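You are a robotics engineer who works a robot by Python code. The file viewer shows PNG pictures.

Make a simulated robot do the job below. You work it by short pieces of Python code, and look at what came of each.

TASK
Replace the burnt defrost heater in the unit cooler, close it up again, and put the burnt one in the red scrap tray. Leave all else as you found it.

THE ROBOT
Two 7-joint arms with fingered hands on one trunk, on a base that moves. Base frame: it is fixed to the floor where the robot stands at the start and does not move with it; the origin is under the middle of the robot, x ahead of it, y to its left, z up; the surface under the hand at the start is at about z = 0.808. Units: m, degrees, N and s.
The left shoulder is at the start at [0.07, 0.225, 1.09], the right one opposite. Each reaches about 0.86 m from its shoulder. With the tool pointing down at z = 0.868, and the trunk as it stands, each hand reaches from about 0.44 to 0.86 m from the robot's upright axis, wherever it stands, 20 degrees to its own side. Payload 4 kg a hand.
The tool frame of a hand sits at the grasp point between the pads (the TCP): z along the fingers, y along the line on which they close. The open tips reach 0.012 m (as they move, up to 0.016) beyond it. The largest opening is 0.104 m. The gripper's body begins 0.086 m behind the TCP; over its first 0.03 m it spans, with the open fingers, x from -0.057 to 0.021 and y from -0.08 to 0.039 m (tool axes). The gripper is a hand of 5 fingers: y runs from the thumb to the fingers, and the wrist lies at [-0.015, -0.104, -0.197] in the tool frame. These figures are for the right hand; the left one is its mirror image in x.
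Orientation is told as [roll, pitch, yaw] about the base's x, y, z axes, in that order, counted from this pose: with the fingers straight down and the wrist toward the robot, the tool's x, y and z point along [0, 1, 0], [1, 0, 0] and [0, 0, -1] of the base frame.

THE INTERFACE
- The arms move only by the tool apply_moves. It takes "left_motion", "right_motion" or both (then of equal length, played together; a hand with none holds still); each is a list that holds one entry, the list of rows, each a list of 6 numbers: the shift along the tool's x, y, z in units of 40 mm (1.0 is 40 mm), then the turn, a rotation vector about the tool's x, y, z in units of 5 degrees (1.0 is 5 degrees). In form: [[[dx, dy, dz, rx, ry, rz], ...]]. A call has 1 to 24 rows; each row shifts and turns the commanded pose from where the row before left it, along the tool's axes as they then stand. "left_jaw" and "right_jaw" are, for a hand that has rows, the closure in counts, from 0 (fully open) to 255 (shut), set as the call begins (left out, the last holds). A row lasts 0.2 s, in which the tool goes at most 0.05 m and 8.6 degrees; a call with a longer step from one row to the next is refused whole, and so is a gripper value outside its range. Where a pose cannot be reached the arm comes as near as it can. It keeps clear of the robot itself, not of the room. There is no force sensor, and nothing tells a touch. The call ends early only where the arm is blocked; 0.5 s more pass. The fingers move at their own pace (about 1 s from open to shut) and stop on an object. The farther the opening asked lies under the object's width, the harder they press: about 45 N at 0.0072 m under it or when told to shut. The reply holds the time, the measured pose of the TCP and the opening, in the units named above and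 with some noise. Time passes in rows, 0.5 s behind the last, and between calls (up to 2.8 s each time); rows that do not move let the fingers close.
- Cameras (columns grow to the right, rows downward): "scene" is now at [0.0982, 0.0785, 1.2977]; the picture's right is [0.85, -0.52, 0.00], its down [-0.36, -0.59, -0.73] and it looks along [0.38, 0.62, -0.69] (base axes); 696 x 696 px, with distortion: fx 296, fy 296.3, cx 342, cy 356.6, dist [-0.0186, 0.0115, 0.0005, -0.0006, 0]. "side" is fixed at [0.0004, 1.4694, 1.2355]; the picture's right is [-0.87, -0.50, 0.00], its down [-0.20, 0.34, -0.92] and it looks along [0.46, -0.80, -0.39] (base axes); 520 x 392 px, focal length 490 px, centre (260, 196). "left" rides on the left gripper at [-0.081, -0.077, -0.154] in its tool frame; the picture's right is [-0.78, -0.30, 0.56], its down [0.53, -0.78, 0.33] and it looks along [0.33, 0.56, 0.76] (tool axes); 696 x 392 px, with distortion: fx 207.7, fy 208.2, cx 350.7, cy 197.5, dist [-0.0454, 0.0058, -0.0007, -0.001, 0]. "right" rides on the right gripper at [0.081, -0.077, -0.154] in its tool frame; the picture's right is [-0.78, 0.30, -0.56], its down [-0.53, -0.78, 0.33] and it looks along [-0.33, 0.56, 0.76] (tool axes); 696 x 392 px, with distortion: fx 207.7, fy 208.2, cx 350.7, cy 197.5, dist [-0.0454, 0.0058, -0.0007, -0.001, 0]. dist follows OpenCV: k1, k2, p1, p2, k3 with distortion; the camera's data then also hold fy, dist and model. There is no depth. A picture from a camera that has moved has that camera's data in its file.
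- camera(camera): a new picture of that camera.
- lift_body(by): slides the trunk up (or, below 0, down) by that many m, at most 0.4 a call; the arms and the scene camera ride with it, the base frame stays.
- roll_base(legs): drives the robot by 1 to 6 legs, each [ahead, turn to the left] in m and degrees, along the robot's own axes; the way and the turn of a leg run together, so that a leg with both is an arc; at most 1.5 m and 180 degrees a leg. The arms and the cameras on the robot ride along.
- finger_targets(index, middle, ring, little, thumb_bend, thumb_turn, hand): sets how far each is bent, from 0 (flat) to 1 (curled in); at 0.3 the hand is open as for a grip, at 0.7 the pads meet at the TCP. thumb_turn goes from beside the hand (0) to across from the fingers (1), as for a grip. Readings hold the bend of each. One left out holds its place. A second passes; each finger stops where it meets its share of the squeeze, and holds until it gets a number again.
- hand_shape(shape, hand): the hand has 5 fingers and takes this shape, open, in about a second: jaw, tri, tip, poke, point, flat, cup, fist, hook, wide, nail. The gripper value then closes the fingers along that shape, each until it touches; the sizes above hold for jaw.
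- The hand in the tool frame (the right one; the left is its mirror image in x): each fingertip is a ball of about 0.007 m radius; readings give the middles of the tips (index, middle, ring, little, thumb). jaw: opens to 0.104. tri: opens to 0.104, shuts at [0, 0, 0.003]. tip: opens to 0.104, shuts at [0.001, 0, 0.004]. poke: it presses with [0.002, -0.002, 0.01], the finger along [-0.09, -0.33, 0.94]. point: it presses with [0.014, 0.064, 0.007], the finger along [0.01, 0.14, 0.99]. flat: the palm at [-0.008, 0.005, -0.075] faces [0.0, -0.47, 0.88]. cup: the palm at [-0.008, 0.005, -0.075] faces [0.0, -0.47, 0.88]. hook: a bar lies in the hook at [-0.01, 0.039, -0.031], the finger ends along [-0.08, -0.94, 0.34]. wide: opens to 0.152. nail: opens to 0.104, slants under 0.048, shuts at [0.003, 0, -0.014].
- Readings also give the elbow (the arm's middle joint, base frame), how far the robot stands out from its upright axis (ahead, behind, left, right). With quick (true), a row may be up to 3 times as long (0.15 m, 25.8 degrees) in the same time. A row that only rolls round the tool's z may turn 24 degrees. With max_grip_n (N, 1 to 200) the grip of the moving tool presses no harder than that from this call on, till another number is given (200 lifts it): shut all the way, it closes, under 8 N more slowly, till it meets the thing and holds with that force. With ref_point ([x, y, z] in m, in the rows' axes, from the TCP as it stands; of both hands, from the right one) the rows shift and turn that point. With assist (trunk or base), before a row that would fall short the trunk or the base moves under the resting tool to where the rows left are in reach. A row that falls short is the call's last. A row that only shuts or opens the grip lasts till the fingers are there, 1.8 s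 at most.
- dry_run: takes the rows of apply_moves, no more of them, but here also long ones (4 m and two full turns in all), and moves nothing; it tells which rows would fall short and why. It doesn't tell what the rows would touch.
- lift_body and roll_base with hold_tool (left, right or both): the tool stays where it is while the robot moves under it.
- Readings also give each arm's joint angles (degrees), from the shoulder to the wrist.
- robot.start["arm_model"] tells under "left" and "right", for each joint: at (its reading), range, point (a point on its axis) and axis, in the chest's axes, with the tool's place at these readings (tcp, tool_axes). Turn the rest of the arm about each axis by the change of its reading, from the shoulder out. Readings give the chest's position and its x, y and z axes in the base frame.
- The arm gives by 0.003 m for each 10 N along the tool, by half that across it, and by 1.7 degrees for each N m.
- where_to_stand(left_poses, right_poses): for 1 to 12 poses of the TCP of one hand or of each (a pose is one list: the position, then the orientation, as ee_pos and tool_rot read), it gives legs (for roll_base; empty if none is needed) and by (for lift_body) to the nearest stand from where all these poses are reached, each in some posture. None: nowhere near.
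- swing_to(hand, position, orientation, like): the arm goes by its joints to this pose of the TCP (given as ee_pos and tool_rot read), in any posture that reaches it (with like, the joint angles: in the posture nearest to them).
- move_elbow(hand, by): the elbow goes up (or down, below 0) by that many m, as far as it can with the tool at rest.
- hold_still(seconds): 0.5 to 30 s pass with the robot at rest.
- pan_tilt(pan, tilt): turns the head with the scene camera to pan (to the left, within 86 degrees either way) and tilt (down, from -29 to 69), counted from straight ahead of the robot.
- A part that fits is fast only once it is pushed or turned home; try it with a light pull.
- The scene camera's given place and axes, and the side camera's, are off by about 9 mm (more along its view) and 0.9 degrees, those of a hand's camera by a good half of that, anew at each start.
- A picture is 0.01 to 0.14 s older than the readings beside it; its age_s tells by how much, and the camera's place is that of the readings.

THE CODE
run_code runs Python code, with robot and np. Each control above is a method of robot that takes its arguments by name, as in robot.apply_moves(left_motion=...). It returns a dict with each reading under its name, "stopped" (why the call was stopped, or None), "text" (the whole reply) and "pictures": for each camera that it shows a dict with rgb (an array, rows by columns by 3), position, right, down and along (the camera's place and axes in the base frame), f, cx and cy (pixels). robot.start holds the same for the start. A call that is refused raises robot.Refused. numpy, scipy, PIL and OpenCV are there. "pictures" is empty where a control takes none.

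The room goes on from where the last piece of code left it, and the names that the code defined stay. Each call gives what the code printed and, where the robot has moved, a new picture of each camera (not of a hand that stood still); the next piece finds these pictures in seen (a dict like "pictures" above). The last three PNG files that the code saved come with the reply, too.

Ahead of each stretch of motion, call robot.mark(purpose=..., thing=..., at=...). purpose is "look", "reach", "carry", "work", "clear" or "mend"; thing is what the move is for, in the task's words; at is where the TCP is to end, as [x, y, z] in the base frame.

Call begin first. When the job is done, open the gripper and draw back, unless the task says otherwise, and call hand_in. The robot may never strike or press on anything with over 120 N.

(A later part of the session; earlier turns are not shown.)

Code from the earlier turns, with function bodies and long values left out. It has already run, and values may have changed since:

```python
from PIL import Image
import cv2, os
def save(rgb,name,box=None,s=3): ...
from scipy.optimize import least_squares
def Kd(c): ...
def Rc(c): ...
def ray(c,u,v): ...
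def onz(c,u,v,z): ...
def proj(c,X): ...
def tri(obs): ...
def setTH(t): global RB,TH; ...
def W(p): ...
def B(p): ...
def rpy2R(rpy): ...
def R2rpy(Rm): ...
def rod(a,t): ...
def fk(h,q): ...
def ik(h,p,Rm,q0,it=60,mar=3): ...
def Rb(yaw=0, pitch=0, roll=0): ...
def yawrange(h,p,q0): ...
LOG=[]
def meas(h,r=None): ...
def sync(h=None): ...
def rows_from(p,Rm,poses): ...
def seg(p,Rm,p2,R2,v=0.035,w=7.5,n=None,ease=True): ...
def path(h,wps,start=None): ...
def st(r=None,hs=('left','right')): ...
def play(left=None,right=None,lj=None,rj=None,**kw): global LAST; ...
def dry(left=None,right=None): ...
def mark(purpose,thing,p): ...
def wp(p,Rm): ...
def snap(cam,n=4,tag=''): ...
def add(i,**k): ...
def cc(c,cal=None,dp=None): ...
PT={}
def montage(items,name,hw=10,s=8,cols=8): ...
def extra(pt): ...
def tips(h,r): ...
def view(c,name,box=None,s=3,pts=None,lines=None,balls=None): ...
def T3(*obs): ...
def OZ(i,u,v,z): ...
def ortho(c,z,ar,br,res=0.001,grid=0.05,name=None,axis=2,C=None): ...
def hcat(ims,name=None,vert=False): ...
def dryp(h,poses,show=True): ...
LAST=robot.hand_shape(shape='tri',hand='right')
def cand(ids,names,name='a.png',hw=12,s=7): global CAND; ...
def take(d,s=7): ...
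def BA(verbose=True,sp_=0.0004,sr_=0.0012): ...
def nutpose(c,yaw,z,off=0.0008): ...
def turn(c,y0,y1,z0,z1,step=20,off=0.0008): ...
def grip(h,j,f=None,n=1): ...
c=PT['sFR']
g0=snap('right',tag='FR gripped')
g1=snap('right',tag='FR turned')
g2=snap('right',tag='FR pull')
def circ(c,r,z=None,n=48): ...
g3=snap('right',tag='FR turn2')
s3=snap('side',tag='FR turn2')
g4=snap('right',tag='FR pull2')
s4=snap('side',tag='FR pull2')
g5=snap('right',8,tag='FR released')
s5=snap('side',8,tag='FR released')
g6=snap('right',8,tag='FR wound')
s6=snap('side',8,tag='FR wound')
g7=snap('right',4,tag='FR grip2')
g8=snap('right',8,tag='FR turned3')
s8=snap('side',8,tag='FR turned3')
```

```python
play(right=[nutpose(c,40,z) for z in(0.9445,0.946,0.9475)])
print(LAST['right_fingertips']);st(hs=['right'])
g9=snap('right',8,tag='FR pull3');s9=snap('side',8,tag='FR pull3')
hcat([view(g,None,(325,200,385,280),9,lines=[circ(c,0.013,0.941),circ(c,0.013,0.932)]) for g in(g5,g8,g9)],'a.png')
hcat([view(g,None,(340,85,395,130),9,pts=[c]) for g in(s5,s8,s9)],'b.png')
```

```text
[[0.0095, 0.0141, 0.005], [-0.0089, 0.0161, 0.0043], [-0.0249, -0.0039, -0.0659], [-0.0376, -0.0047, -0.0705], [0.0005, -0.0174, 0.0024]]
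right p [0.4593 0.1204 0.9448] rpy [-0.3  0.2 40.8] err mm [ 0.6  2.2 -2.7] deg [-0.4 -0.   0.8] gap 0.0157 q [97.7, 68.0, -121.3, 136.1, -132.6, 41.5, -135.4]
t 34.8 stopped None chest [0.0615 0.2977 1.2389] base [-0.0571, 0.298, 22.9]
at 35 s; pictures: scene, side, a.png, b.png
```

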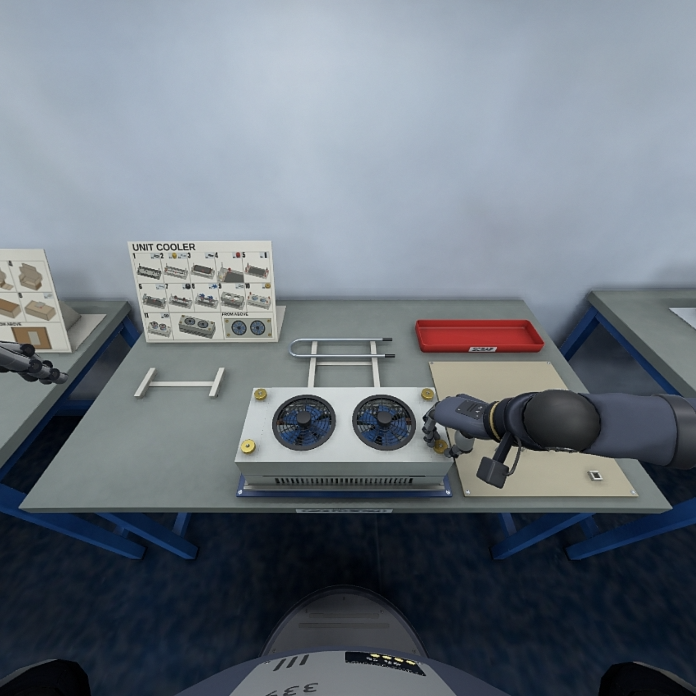

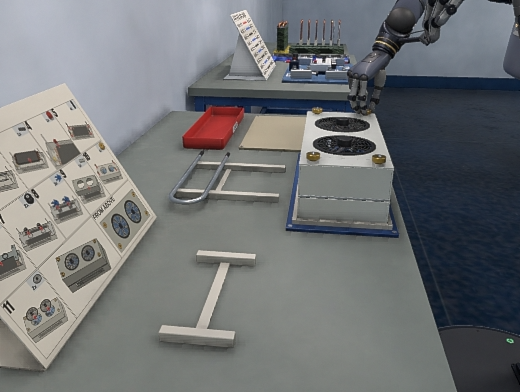

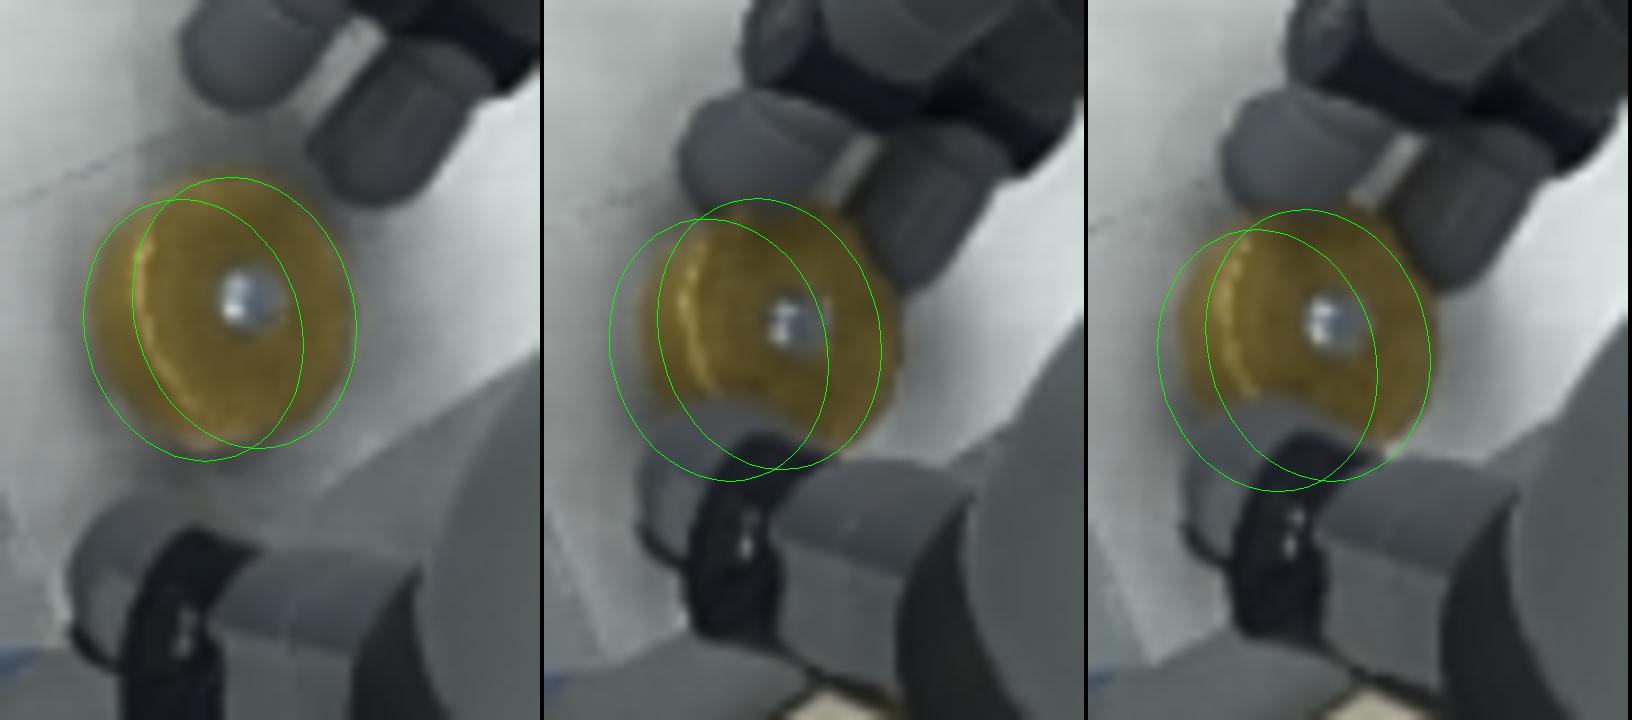

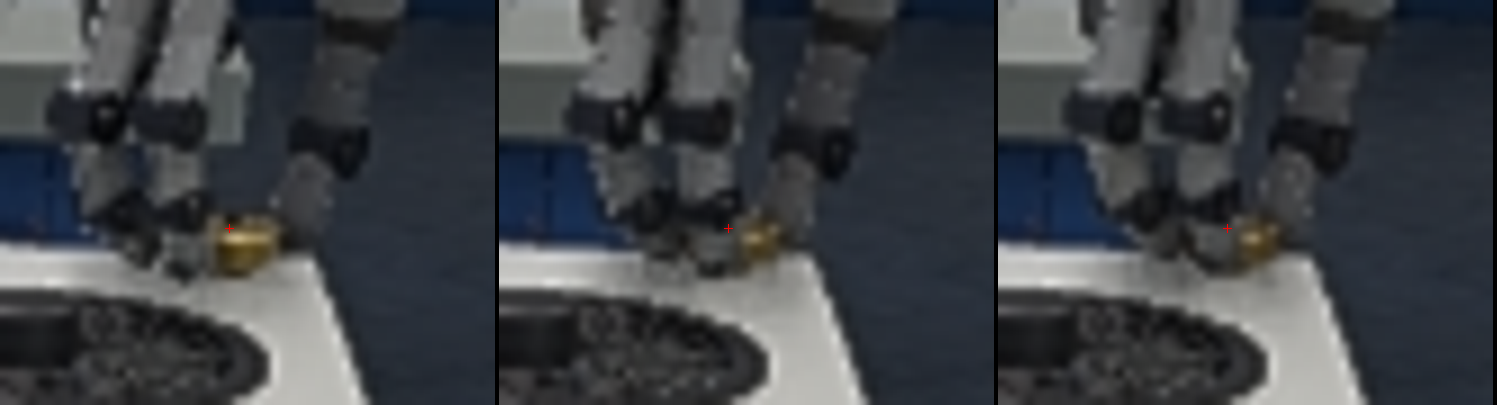

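```python
def pnp(i,obs,sp_=0.0005,sr_=0.002):
    c_=LOG[i];X=np.array([PT[n] for n in obs]);U=np.array(list(obs.values()),float)
    f=lambda d:np.r_[((proj(cc(c_,None,d),X)-U)/0.25).ravel(),d[:3]/sp_,d[3:]/sr_]
    s=least_squares(f,np.zeros(6),x_scale=1e-3);c_['dp']=s.x;return s.x,s.fun[:-6]*0.25
ims=[]
for g in (LOG[8],LOG[9],g0,g5,g6,g9):
    ims.append(ortho(g,0.941,(c[0]-0.02,c[0]+0.02),(c[1]-0.02,c[1]+0.02),res=0.00008,grid=0))
hcat([hcat(ims[:3]),hcat(ims[3:])],'a.png',vert=True)
cb=PT['sBR']
hcat([ortho(g,0.941,(cb[0]-0.02,cb[0]+0.02),(cb[1]-0.02,cb[1]+0.02),res=0.00008,grid=0) for g in (LOG[9],g0,g6)],'b.png')
print([g['id'] for g in (g0,g1,g2,g3,g4,g5,g6,g7,g8,g9)])
```

```text
[11, 13, 15, 17, 19, 21, 23, 25, 26, 28]
at 35 s; pictures: a.png, b.png
```

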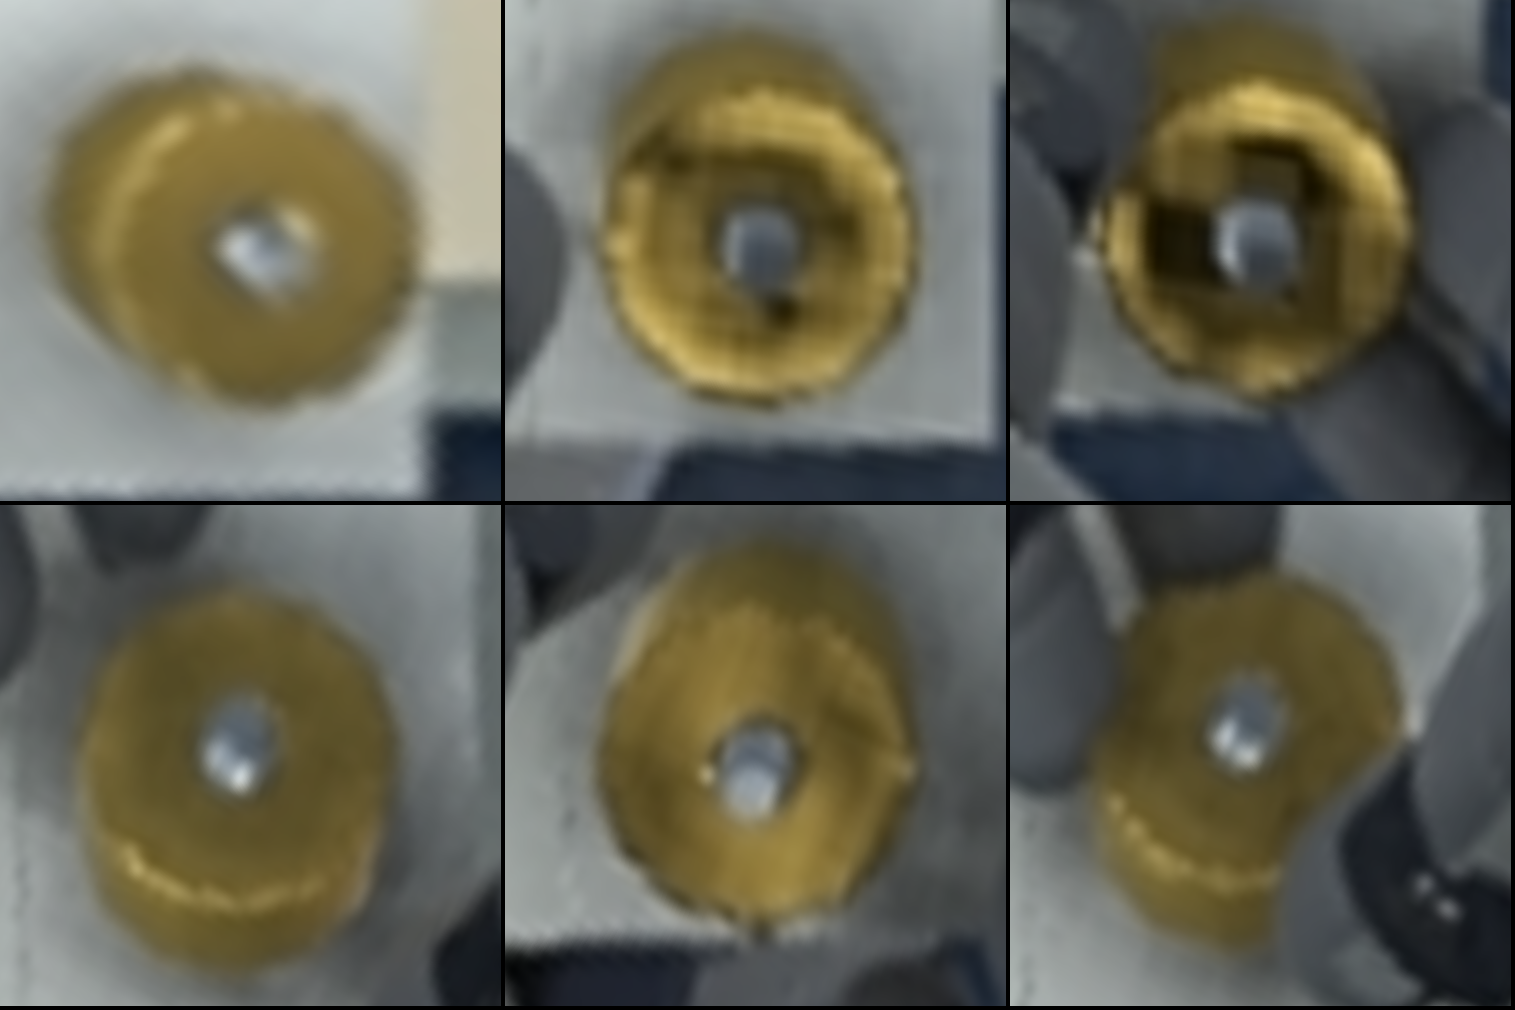

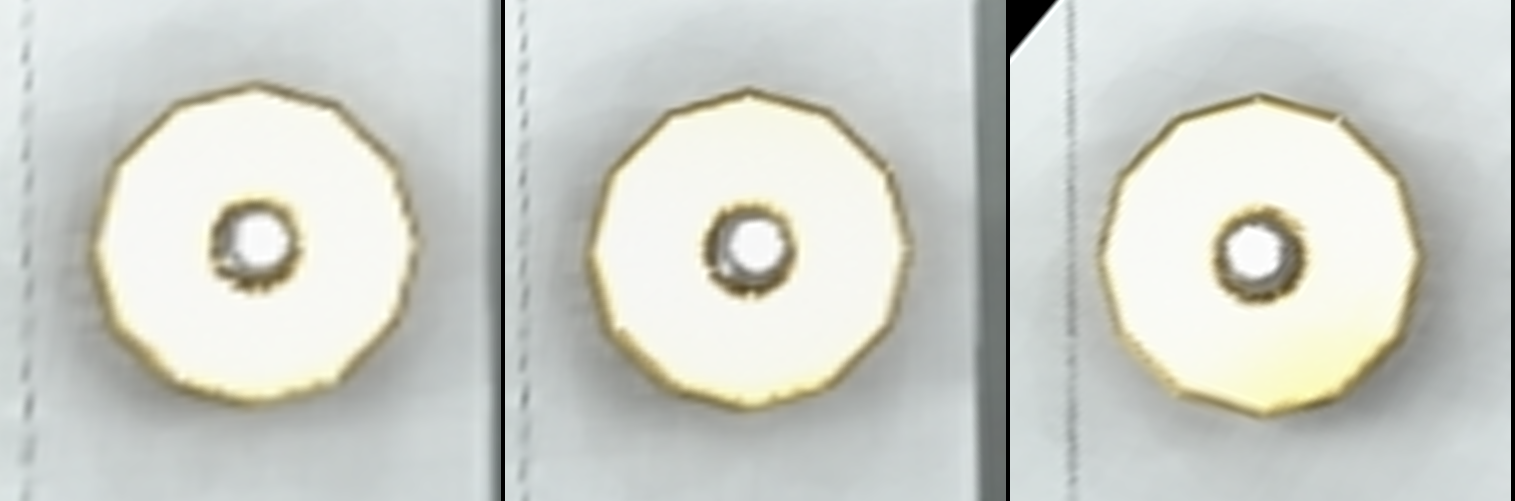

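```python
def match(ia,ib,X,z=None,hw=0.012,res=0.0003,use_dp=True):
    "shift (bench a,b) of the patch at X in picture ib against picture ia, in plane z"
    ims=[]
    for i in(ia,ib):
        C=cc(LOG[i],None,LOG[i].get('dp') if use_dp else None)
        im=np.array(ortho(LOG[i],X[2] if z is None else z,(X[0]-hw,X[0]+hw),(X[1]-hw,X[1]+hw),res=res,grid=0,C=C)).astype('f4').mean(2)
        ims.append(im)
    Wm=np.eye(2,3,dtype='f4')
    ccv,Wm=cv2.findTransformECC(ims[0],ims[1],Wm,cv2.MOTION_TRANSLATION,(3,100,1e-6),None,1)
    return (-Wm[::-1,2]*res*1000).round(2),round(ccv,3)
for ib in(17,19,26,28):
    print(ib)
    for n,X in (('pFR',PT['pFR']),('bFL',PT['bFL']),('p1',PT['p1']),('knob',np.array([0.519,0.217,0.945])),('coverFR',np.array([0.434,0.097,0.927])),('nut',PT['sFR'])):
        try: print('  ',n,match(21,ib,X,hw={'knob':0.02,'nut':0.006}.get(n,0.012),use_dp=False))
        except Exception as e: print('  ',n,'fail')
```

```text
17
   pFR (array([ 0.56, -0.64], dtype=float32), 0.978)
   bFL (array([ 0.4 , -0.71], dtype=float32), 0.964)
   p1 (array([ 0.58, -0.59], dtype=float32), 0.991)
   knob (array([0.76, 0.02], dtype=float32), 0.94)
   coverFR (array([ 6.49, -2.88], dtype=float32), 0.639)
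   nut (array([ 0.89, -0.45], dtype=float32), 0.961)
19
   pFR (array([ 0.42, -0.53], dtype=float32), 0.965)
   bFL (array([ 0.41, -0.47], dtype=float32), 0.965)
   p1 (array([ 0.31, -0.68], dtype=float32), 0.961)
   knob (array([ 0.5 , -0.53], dtype=float32), 0.954)
   coverFR (array([ 3.65, -1.65], dtype=float32), 0.566)
   nut (array([ 0.57, -0.36], dtype=float32), 0.959)
26
   pFR (array([ 1.8, -1.6], dtype=float32), 0.962)
   bFL (array([ 1.92, -1.73], dtype=float32), 0.963)
   p1 (array([ 2.34, -1.88], dtype=float32), 0.968)
   knob (array([ 2.31, -0.45], dtype=float32), 0.905)
   coverFR (array([ 2.71, -2.03], dtype=float32), 0.507)
   nut (array([ 2.28, -1.36], dtype=float32), 0.957)
28
   pFR (array([ 1.22, -0.1 ], dtype=float32), 0.953)
   bFL (array([ 1.19, -0.06], dtype=float32), 0.971)
   p1 (array([ 1.26, -0.21], dtype=float32), 0.98)
   knob (array([1.55, 0.39], dtype=float32), 0.933)
   coverFR (array([ 3.43, -0.51], dtype=float32), 0.571)
   nut (array([1.69, 0.2 ], dtype=float32), 0.971)
at 35 s; pictures: none, as the robot has not moved
```

```python
sd=snap('side',24,'card')
TL=T3((4,127.6,241.6),(6,252.3,114));TR=T3((4,271,240.7),(6,343,19),(1,65,83));BR_=T3((6,398.8,105),(1,156.7,217),(7,294,107.3))
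def planeview(c_,O,ex,ey,xr,yr,res):
    xs=np.arange(xr[0],xr[1],res);ys=np.arange(yr[0],yr[1],res)
    X=O+xs[None,:,None]*ex+ys[:,None,None]*ey
    uv=proj(cc(c_),X.reshape(-1,3)).reshape(len(ys),len(xs),2).astype('f4')
    return Image.fromarray(cv2.remap(c_['rgb'],uv[...,0],uv[...,1],cv2.INTER_LANCZOS4))
ex=np.array([0,-1.,0]);ey=(BR_-TR);ey[1]=0;Hc=np.linalg.norm(ey);ey/=Hc
CARD=(TR,ex,ey,Hc)
planeview(sd,TR,ex,ey,(-0.43,0.01),(0,Hc),0.0003).save('a.png')
planeview(sd,TR,ex,ey,(-0.18,0.0),(0.03,0.21),0.00016).save('b.png')
```

```text
[1.025  0.9227 1.0674] [[0.2, 0.2], [-0.2, -0.1]]
[1.0279 0.5074 1.0656] [[-0.0, 0.4], [0.0, -0.1], [-0.3, -0.5]]
[0.88   0.5073 0.807 ] [[0.4, -0.3], [-0.6, -0.4], [-0.7, 0.1]]
at 35 s; pictures: a.png, b.png
```

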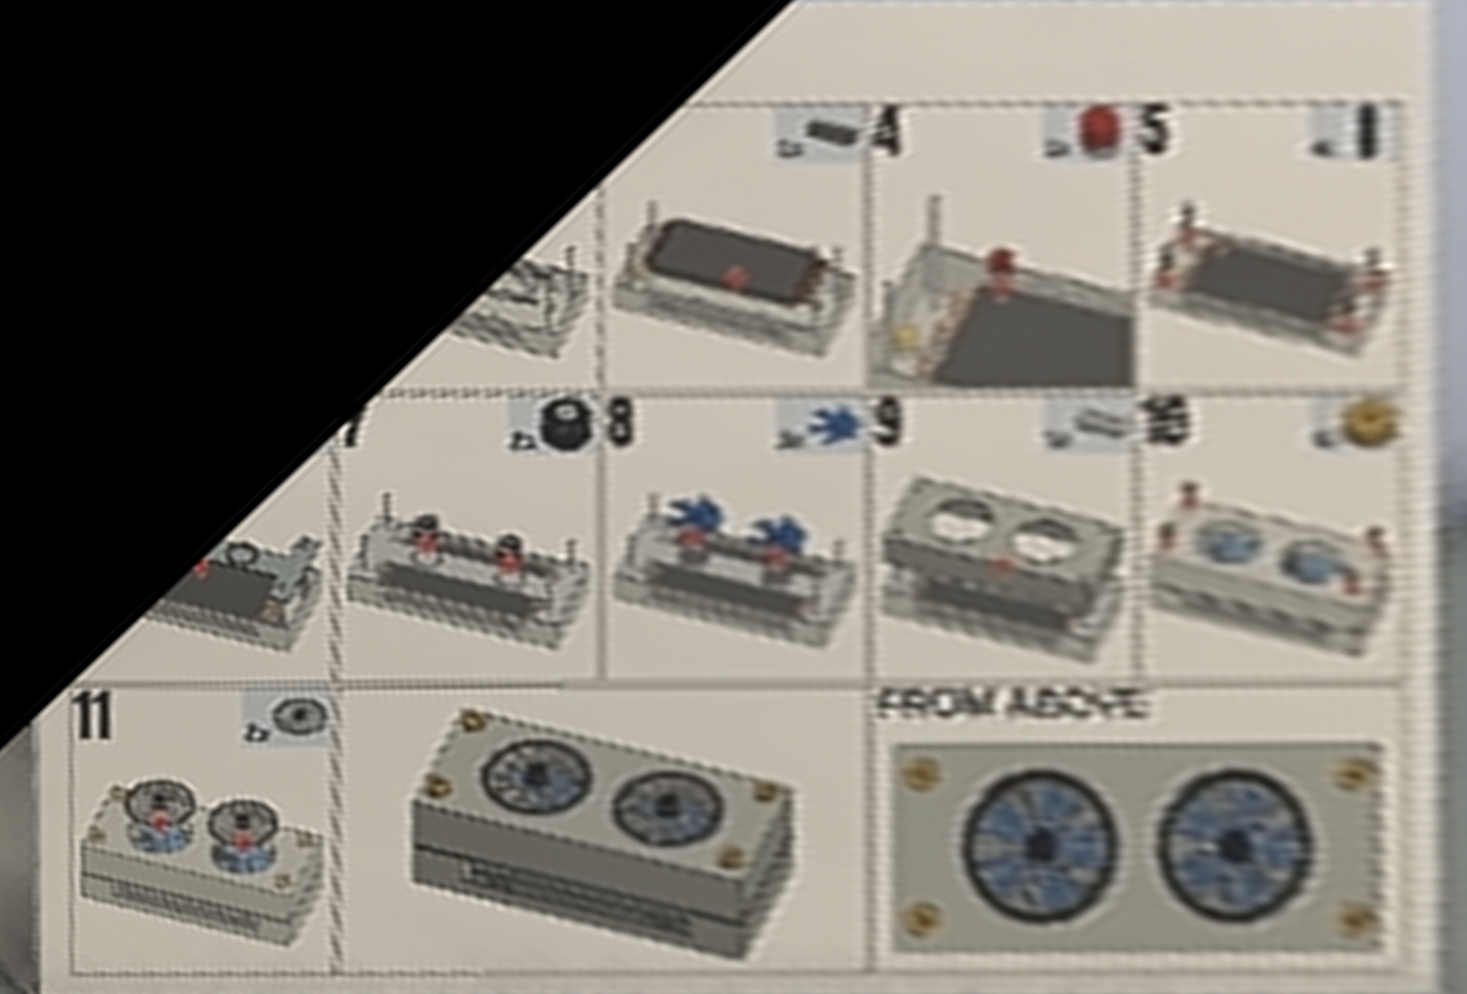

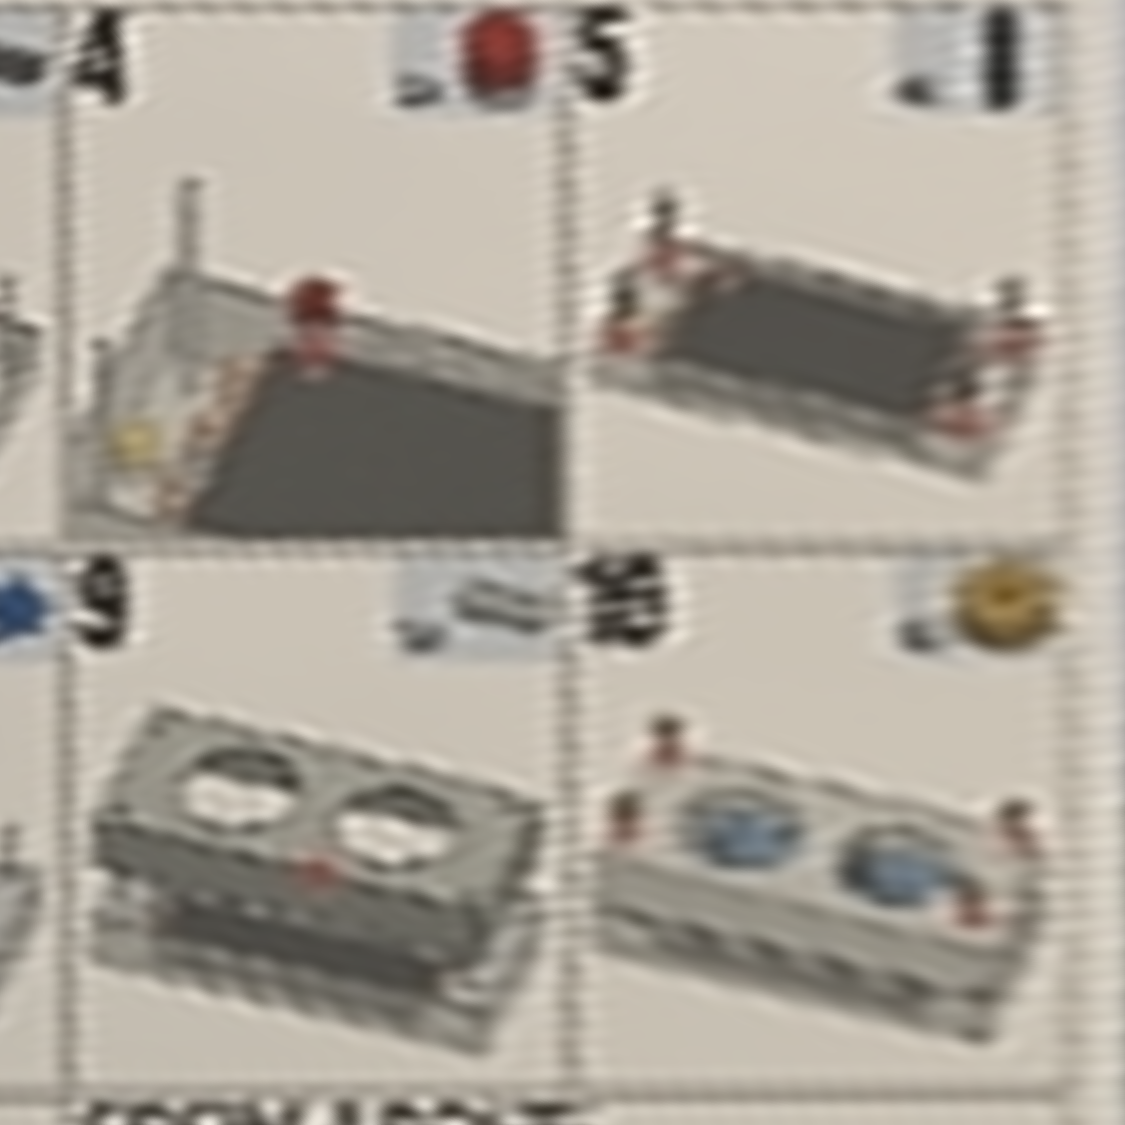

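```python
play(right=turn(c,40,25,0.945,0.9445,step=7.5)+[nutpose(c,25,0.9445)])
print(LAST['right_fingertips']);st(hs=['right'])
g10=snap('right',12,tag='FR 15')
hcat([ortho(g,0.941,(c[0]-0.02,c[0]+0.02),(c[1]-0.02,c[1]+0.02),res=0.00008,grid=0) for g in (g5,g9,g10)],'a.png')
```

```text
[[0.0095, 0.0141, 0.005], [-0.0089, 0.0161, 0.0043], [-0.0249, -0.0039, -0.0659], [-0.0376, -0.0047, -0.0705], [-0.0008, -0.0176, 0.0034]]
right p [0.4591 0.1211 0.9443] rpy [-0.5 -0.1 26. ] err mm [ 0.6  2.6 -0.2] deg [-0.4 -0.3  1. ] gap 0.0156 q [94.1, 65.6, -118.9, 139.9, -144.9, 53.4, -112.2]
t 35.6 stopped None chest [0.0614 0.298  1.2383] base [-0.0571, 0.298, 22.9]
at 36 s; pictures: scene, right, side, a.png
```

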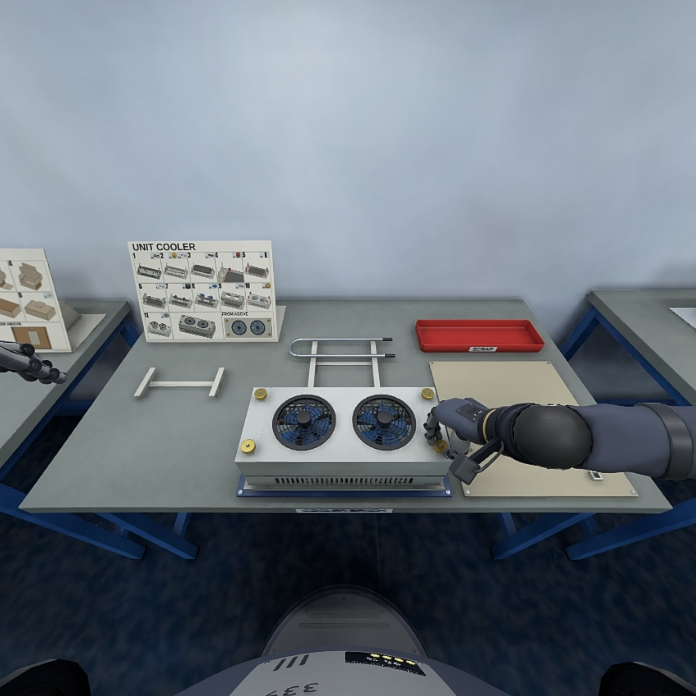

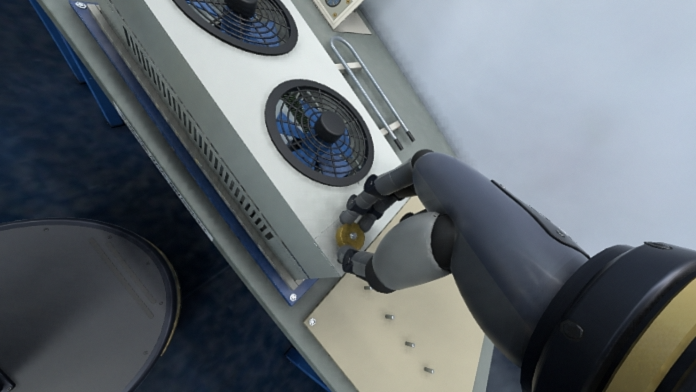

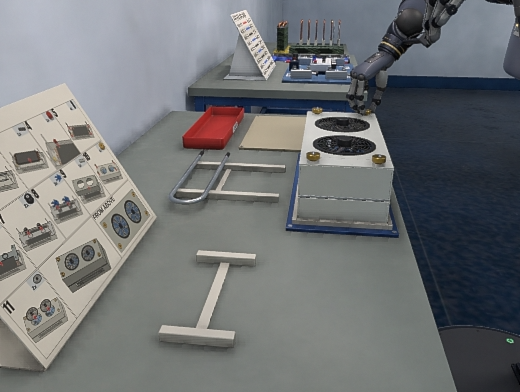

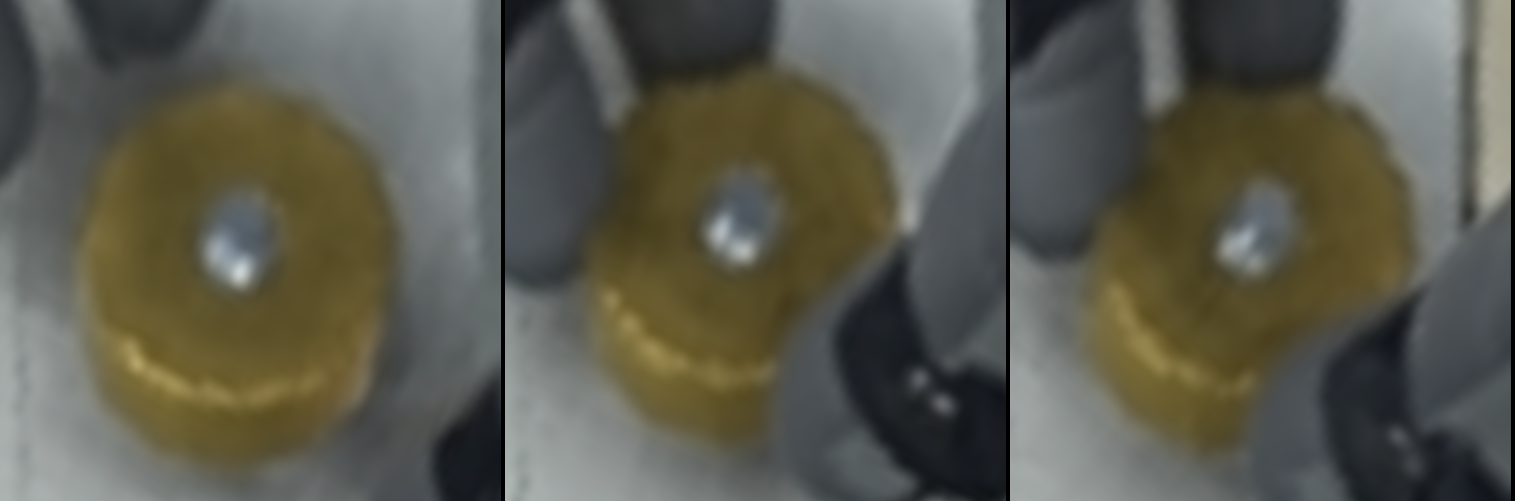

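```python
cand([21,26,28,g10['id'],23,11],['p1','p2','p3','p4','bFL','bFR','pFR','pFL','pBR','sBR'],hw=11,s=8)
print(len(CAND))
```

```text
48
at 36 s; pictures: a.png
```

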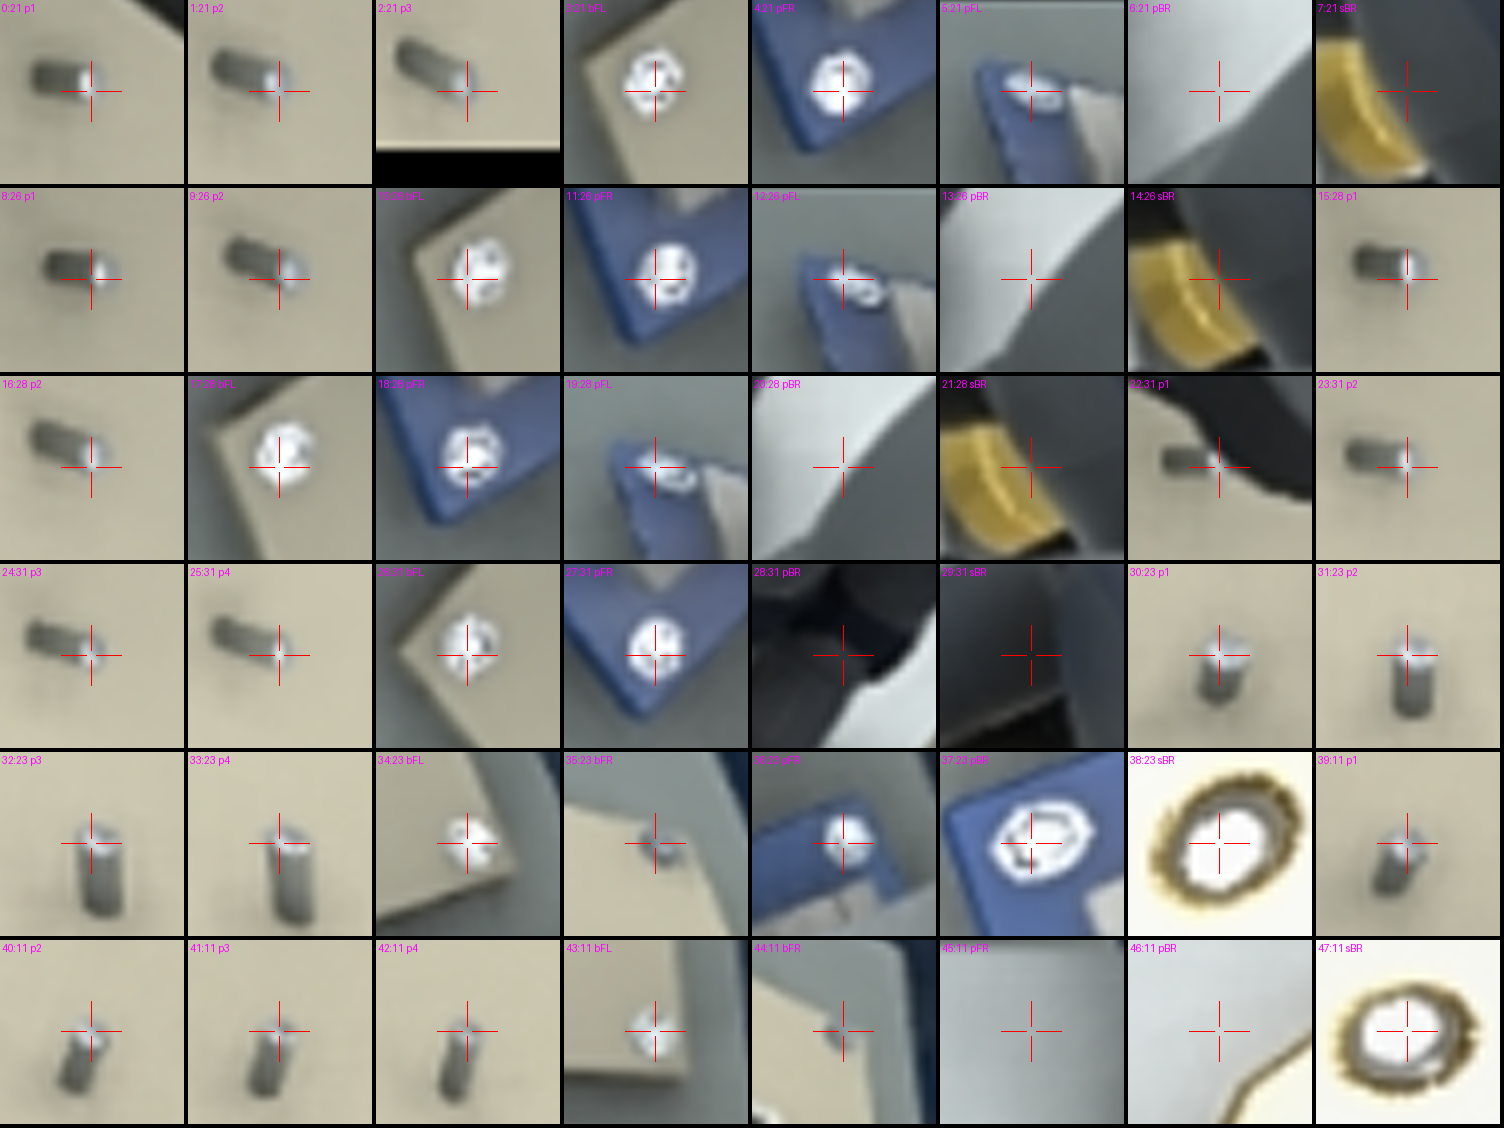

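```python
take({0:(0,-10),1:(-2,-10),2:(-3,-7),3:(-2,-10),4:(-3,-8),5:(3,0),8:(14,-7),9:(12,-6),10:(12,-8),11:(11,-5),12:(14,6),
23:(2,-6),24:(1,-4),25:(0,-4),26:(3,-9),27:(1,-7),30:(6,0),31:(6,-1),32:(7,-4),33:(8,-4),34:(3,-1),35:(5,3),36:(5,-2),37:(11,-3),38:(9,-2),
39:(-1,5),40:(-2,5),41:(-2,5),42:(-3,5),43:(-2,3),44:(-3,4),47:(-1,8)},8)
BA(sp_=0.0005,sr_=0.002)
play(right=[nutpose(c,25,z) for z in(0.9445,0.9445,0.946,0.948,0.950,0.952)],rj=255,max_grip_n=22)
print(LAST['right_fingertips']);st(hs=['right'])
g11=snap('right',6,tag='FR pull4');s11=snap('side',6)
hcat([view(g,None,(325,200,385,280),9,lines=[circ(c,0.013,0.941),circ(c,0.013,0.932)]) for g in(g10,g11)],'a.png')
hcat([view(g,None,(340,85,395,130),9,pts=[c]) for g in(s5,s11)],'b.png')
```

```text
scene [ 1.9 -1.2 -5. ] [-1.22 -0.34  0.06] sd [1.2 1.2 1. ] [0.13 0.13 0.11]
side [4.5 1.6 7.1] [-0.56 -0.01 -0.05] sd [2.7 1.9 2.9] [0.14 0.16 0.16]
left [-1.6 -0.4  1.8] [ 0.06  0.25 -0.03] sd [0.8 0.7 0.9] [0.14 0.14 0.11]
right [-2.7  0.8 10.3] [-0.6   0.28  0.43] sd [0.5 0.4 0.6] [0.08 0.08 0.09]
bBL [0.7865 0.0396 0.8086] [0.9 0.7 0.9]
bBR [ 0.789  -0.3051  0.8087] [1.4 1.6 0.9]
bFL [0.4229 0.0389 0.8087] [0.3 0.3 0.8]
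bFR [ 0.4236 -0.3057  0.8086] [0.8 1.1 0.9]
p1 [0.5151 0.0073 0.8225] [0.4 0.4 0.8]
p2 [ 0.5153 -0.0529  0.8225] [0.4 0.5 0.9]
p3 [ 0.5153 -0.1131  0.8224] [0.5 0.7 0.9]
p4 [ 0.5155 -0.1729  0.8224] [0.6 0.7 0.9]
pBL [0.6166 0.5148 0.8088] [1.  1.  0.9]
pBR [0.6169 0.0806 0.8088] [0.5 0.4 0.9]
pFL [0.4217 0.5144 0.8087] [0.7 0.7 0.8]
pFR [0.4229 0.08   0.8087] [0.3 0.3 0.8]
sBL [0.5788 0.476  0.9412] [0.7 0.6 0.8]
sBR [0.5796 0.1196 0.9413] [0.4 0.3 0.7]
sFL [0.4588 0.4755 0.9412] [0.6 0.5 0.8]
sFR [0.4593 0.1193 0.9411] [0.3 0.3 0.7]
0 scene [-0.   0.1  0. ] [-0.03  0.05  0.03] {}
1 side [-0. -0. -0.] [0.02 0.   0.  ] {}
2 left [ 0.2 -0.3  0. ] [-0.07 -0.03 -0.03] {}
3 right [ 0.5 -0.2 -0.2] [ 0.01 -0.01 -0.1 ] {'tip0': [-0.9, -0.4], 'tip1': [-0.2, -1.0]}
4 scene [-0.1 -0.1 -0. ] [ 0.01 -0.02 -0.03] {}
6 left [-0.1  0.   0. ] [-0.    0.04 -0.02] {'tip0': [-0.4, 0.7], 'tip1': [-0.1, 0.7]}
7 right [ 0.4 -0.1  0. ] [ 0.01 -0.05 -0.07] {}
8 right [0.  1.1 0.1] [-0.11  0.02  0.02] {}
9 right [-0.5  0.1  0.1] [0.15 0.06 0.02] {}
11 right [-0.1 -0.1  0.3] [-0.07  0.03 -0.08] {}
21 right [ 0.1 -0.4  0.3] [-0.04 -0.04 -0.01] {}
23 right [ 0.1  0.1 -0.3] [ 0.07 -0.04  0.03] {}
26 right [-0.3  0.1 -0.4] [ 0.09  0.17 -0.  ] {}
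31 right [-0.1 -0.   0. ] [-0.04  0.03  0.04] {}
cost 44.53393514839257 339
[[0.0066, 0.0098, 0.0039], [-0.0087, 0.0059, -0.0003], [-0.0254, -0.0052, -0.0654], [-0.0376, -0.0047, -0.0705], [0.0025, 0.0022, -0.0052]]
right p [0.4608 0.121  0.9522] rpy [-0.3 -0.4 25.9] err mm [2.3 2.5 0.2] deg [-0.1 -0.5  0.9] gap 0.0104 q [95.3, 65.9, -118.3, 140.3, -143.0, 53.8, -113.1]
t 37.4 stopped None chest [0.061  0.2982 1.2384] base [-0.0571, 0.298, 22.9]
at 38 s; pictures: scene, right, side, a.png, b.png
```

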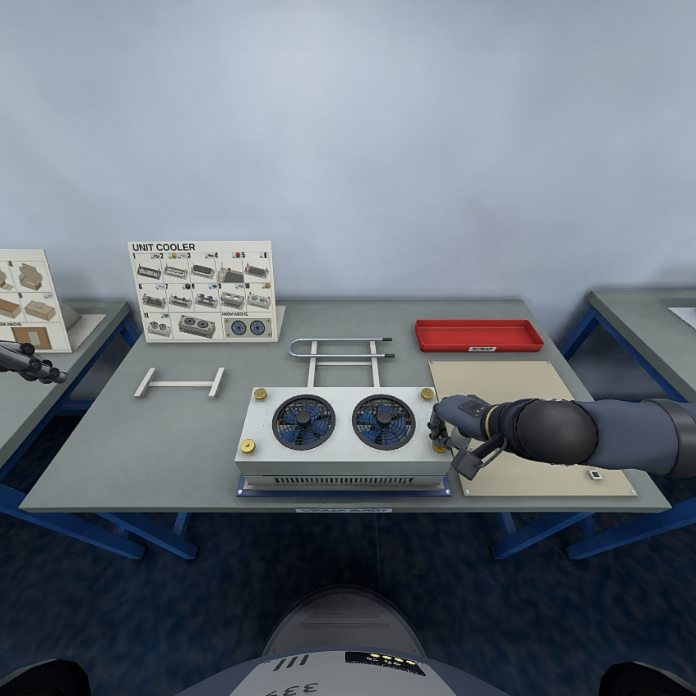

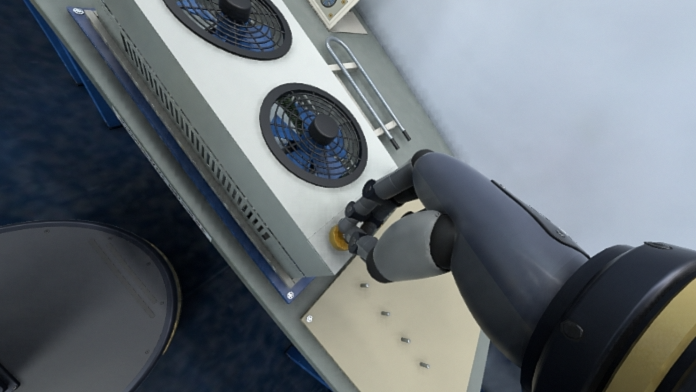

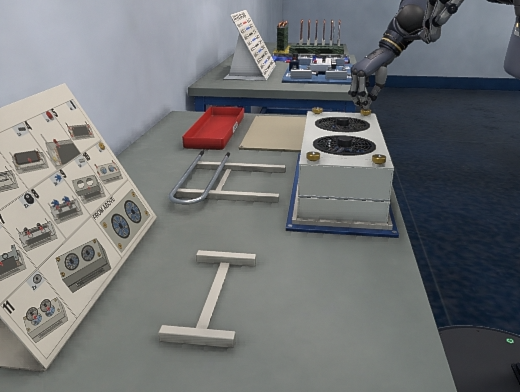

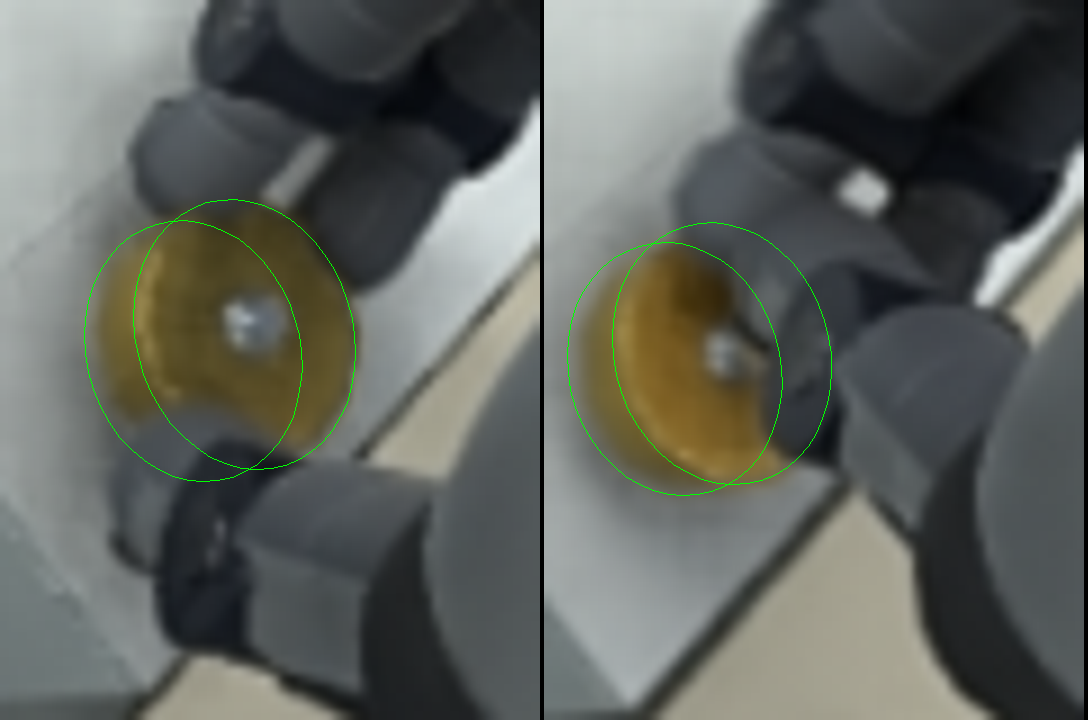

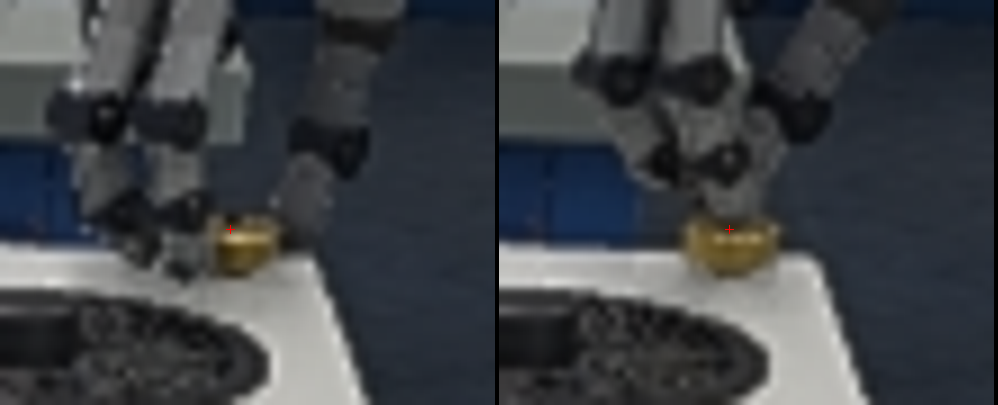

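```python
mark('mend','front right cover nut',c)
c=PT['sFR'].copy()
OFFR=np.array([0.0008,0.002,0.0])
p_,R_=nutpose(c-OFFR,25,0.9535)
play(right=[(p_,R_)]*3,rj=158)
play(right=[nutpose(c-OFFR,25,z) for z in (0.945,0.9392,0.9392)])
print(LAST['right_fingertips']);st(hs=['right'])
g12=snap('right',24,tag='FR open low');s12=snap('side',6)
def phase(g,cen,z=0.9411,show=False):
    C=cc(g);th=np.radians(np.arange(0,360,1.));rr=np.arange(0.009,0.017,0.0001)
    X=np.stack([cen[0]+rr[None]*np.cos(th[:,None]),cen[1]+rr[None]*np.sin(th[:,None]),np.full((360,len(rr)),z)],-1)
    uv=proj(C,X.reshape(-1,3)).reshape(360,-1,2).astype('f4')
    im=cv2.remap(g['rgb'],uv[...,0],uv[...,1],cv2.INTER_CUBIC)
    return Image.fromarray(im.transpose(1,0,2)).resize((1440,240),Image.BICUBIC)
hcat([phase(g,c) for g in (LOG[9],g5,g6,g12)]+[phase(LOG[9],PT['sBR'])],'b.png',vert=True)
hcat([ortho(g,0.941,(c[0]-0.02,c[0]+0.02),(c[1]-0.02,c[1]+0.02),res=0.00008,grid=0) for g in (g5,g6,g12)],'a.png')
```

```text
[[0.0083, 0.0275, 0.004], [-0.0087, 0.0263, 0.0041], [-0.0255, -0.007, -0.0553], [-0.0363, -0.0083, -0.0622], [-0.0001, -0.0275, 0.0026]]
right p [0.4573 0.1169 0.9403] rpy [-0.4 -0.2 25.2] err mm [-0.4 -0.   1.1] deg [-0.3 -0.4  0.2] gap 0.0407 q [93.0, 66.0, -118.7, 139.5, -145.8, 53.2, -111.9]
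t 39.8 stopped None chest [0.0609 0.2985 1.2378] base [-0.0571, 0.298, 22.9]
at 40 s; pictures: scene, right, side, b.png, a.png
```

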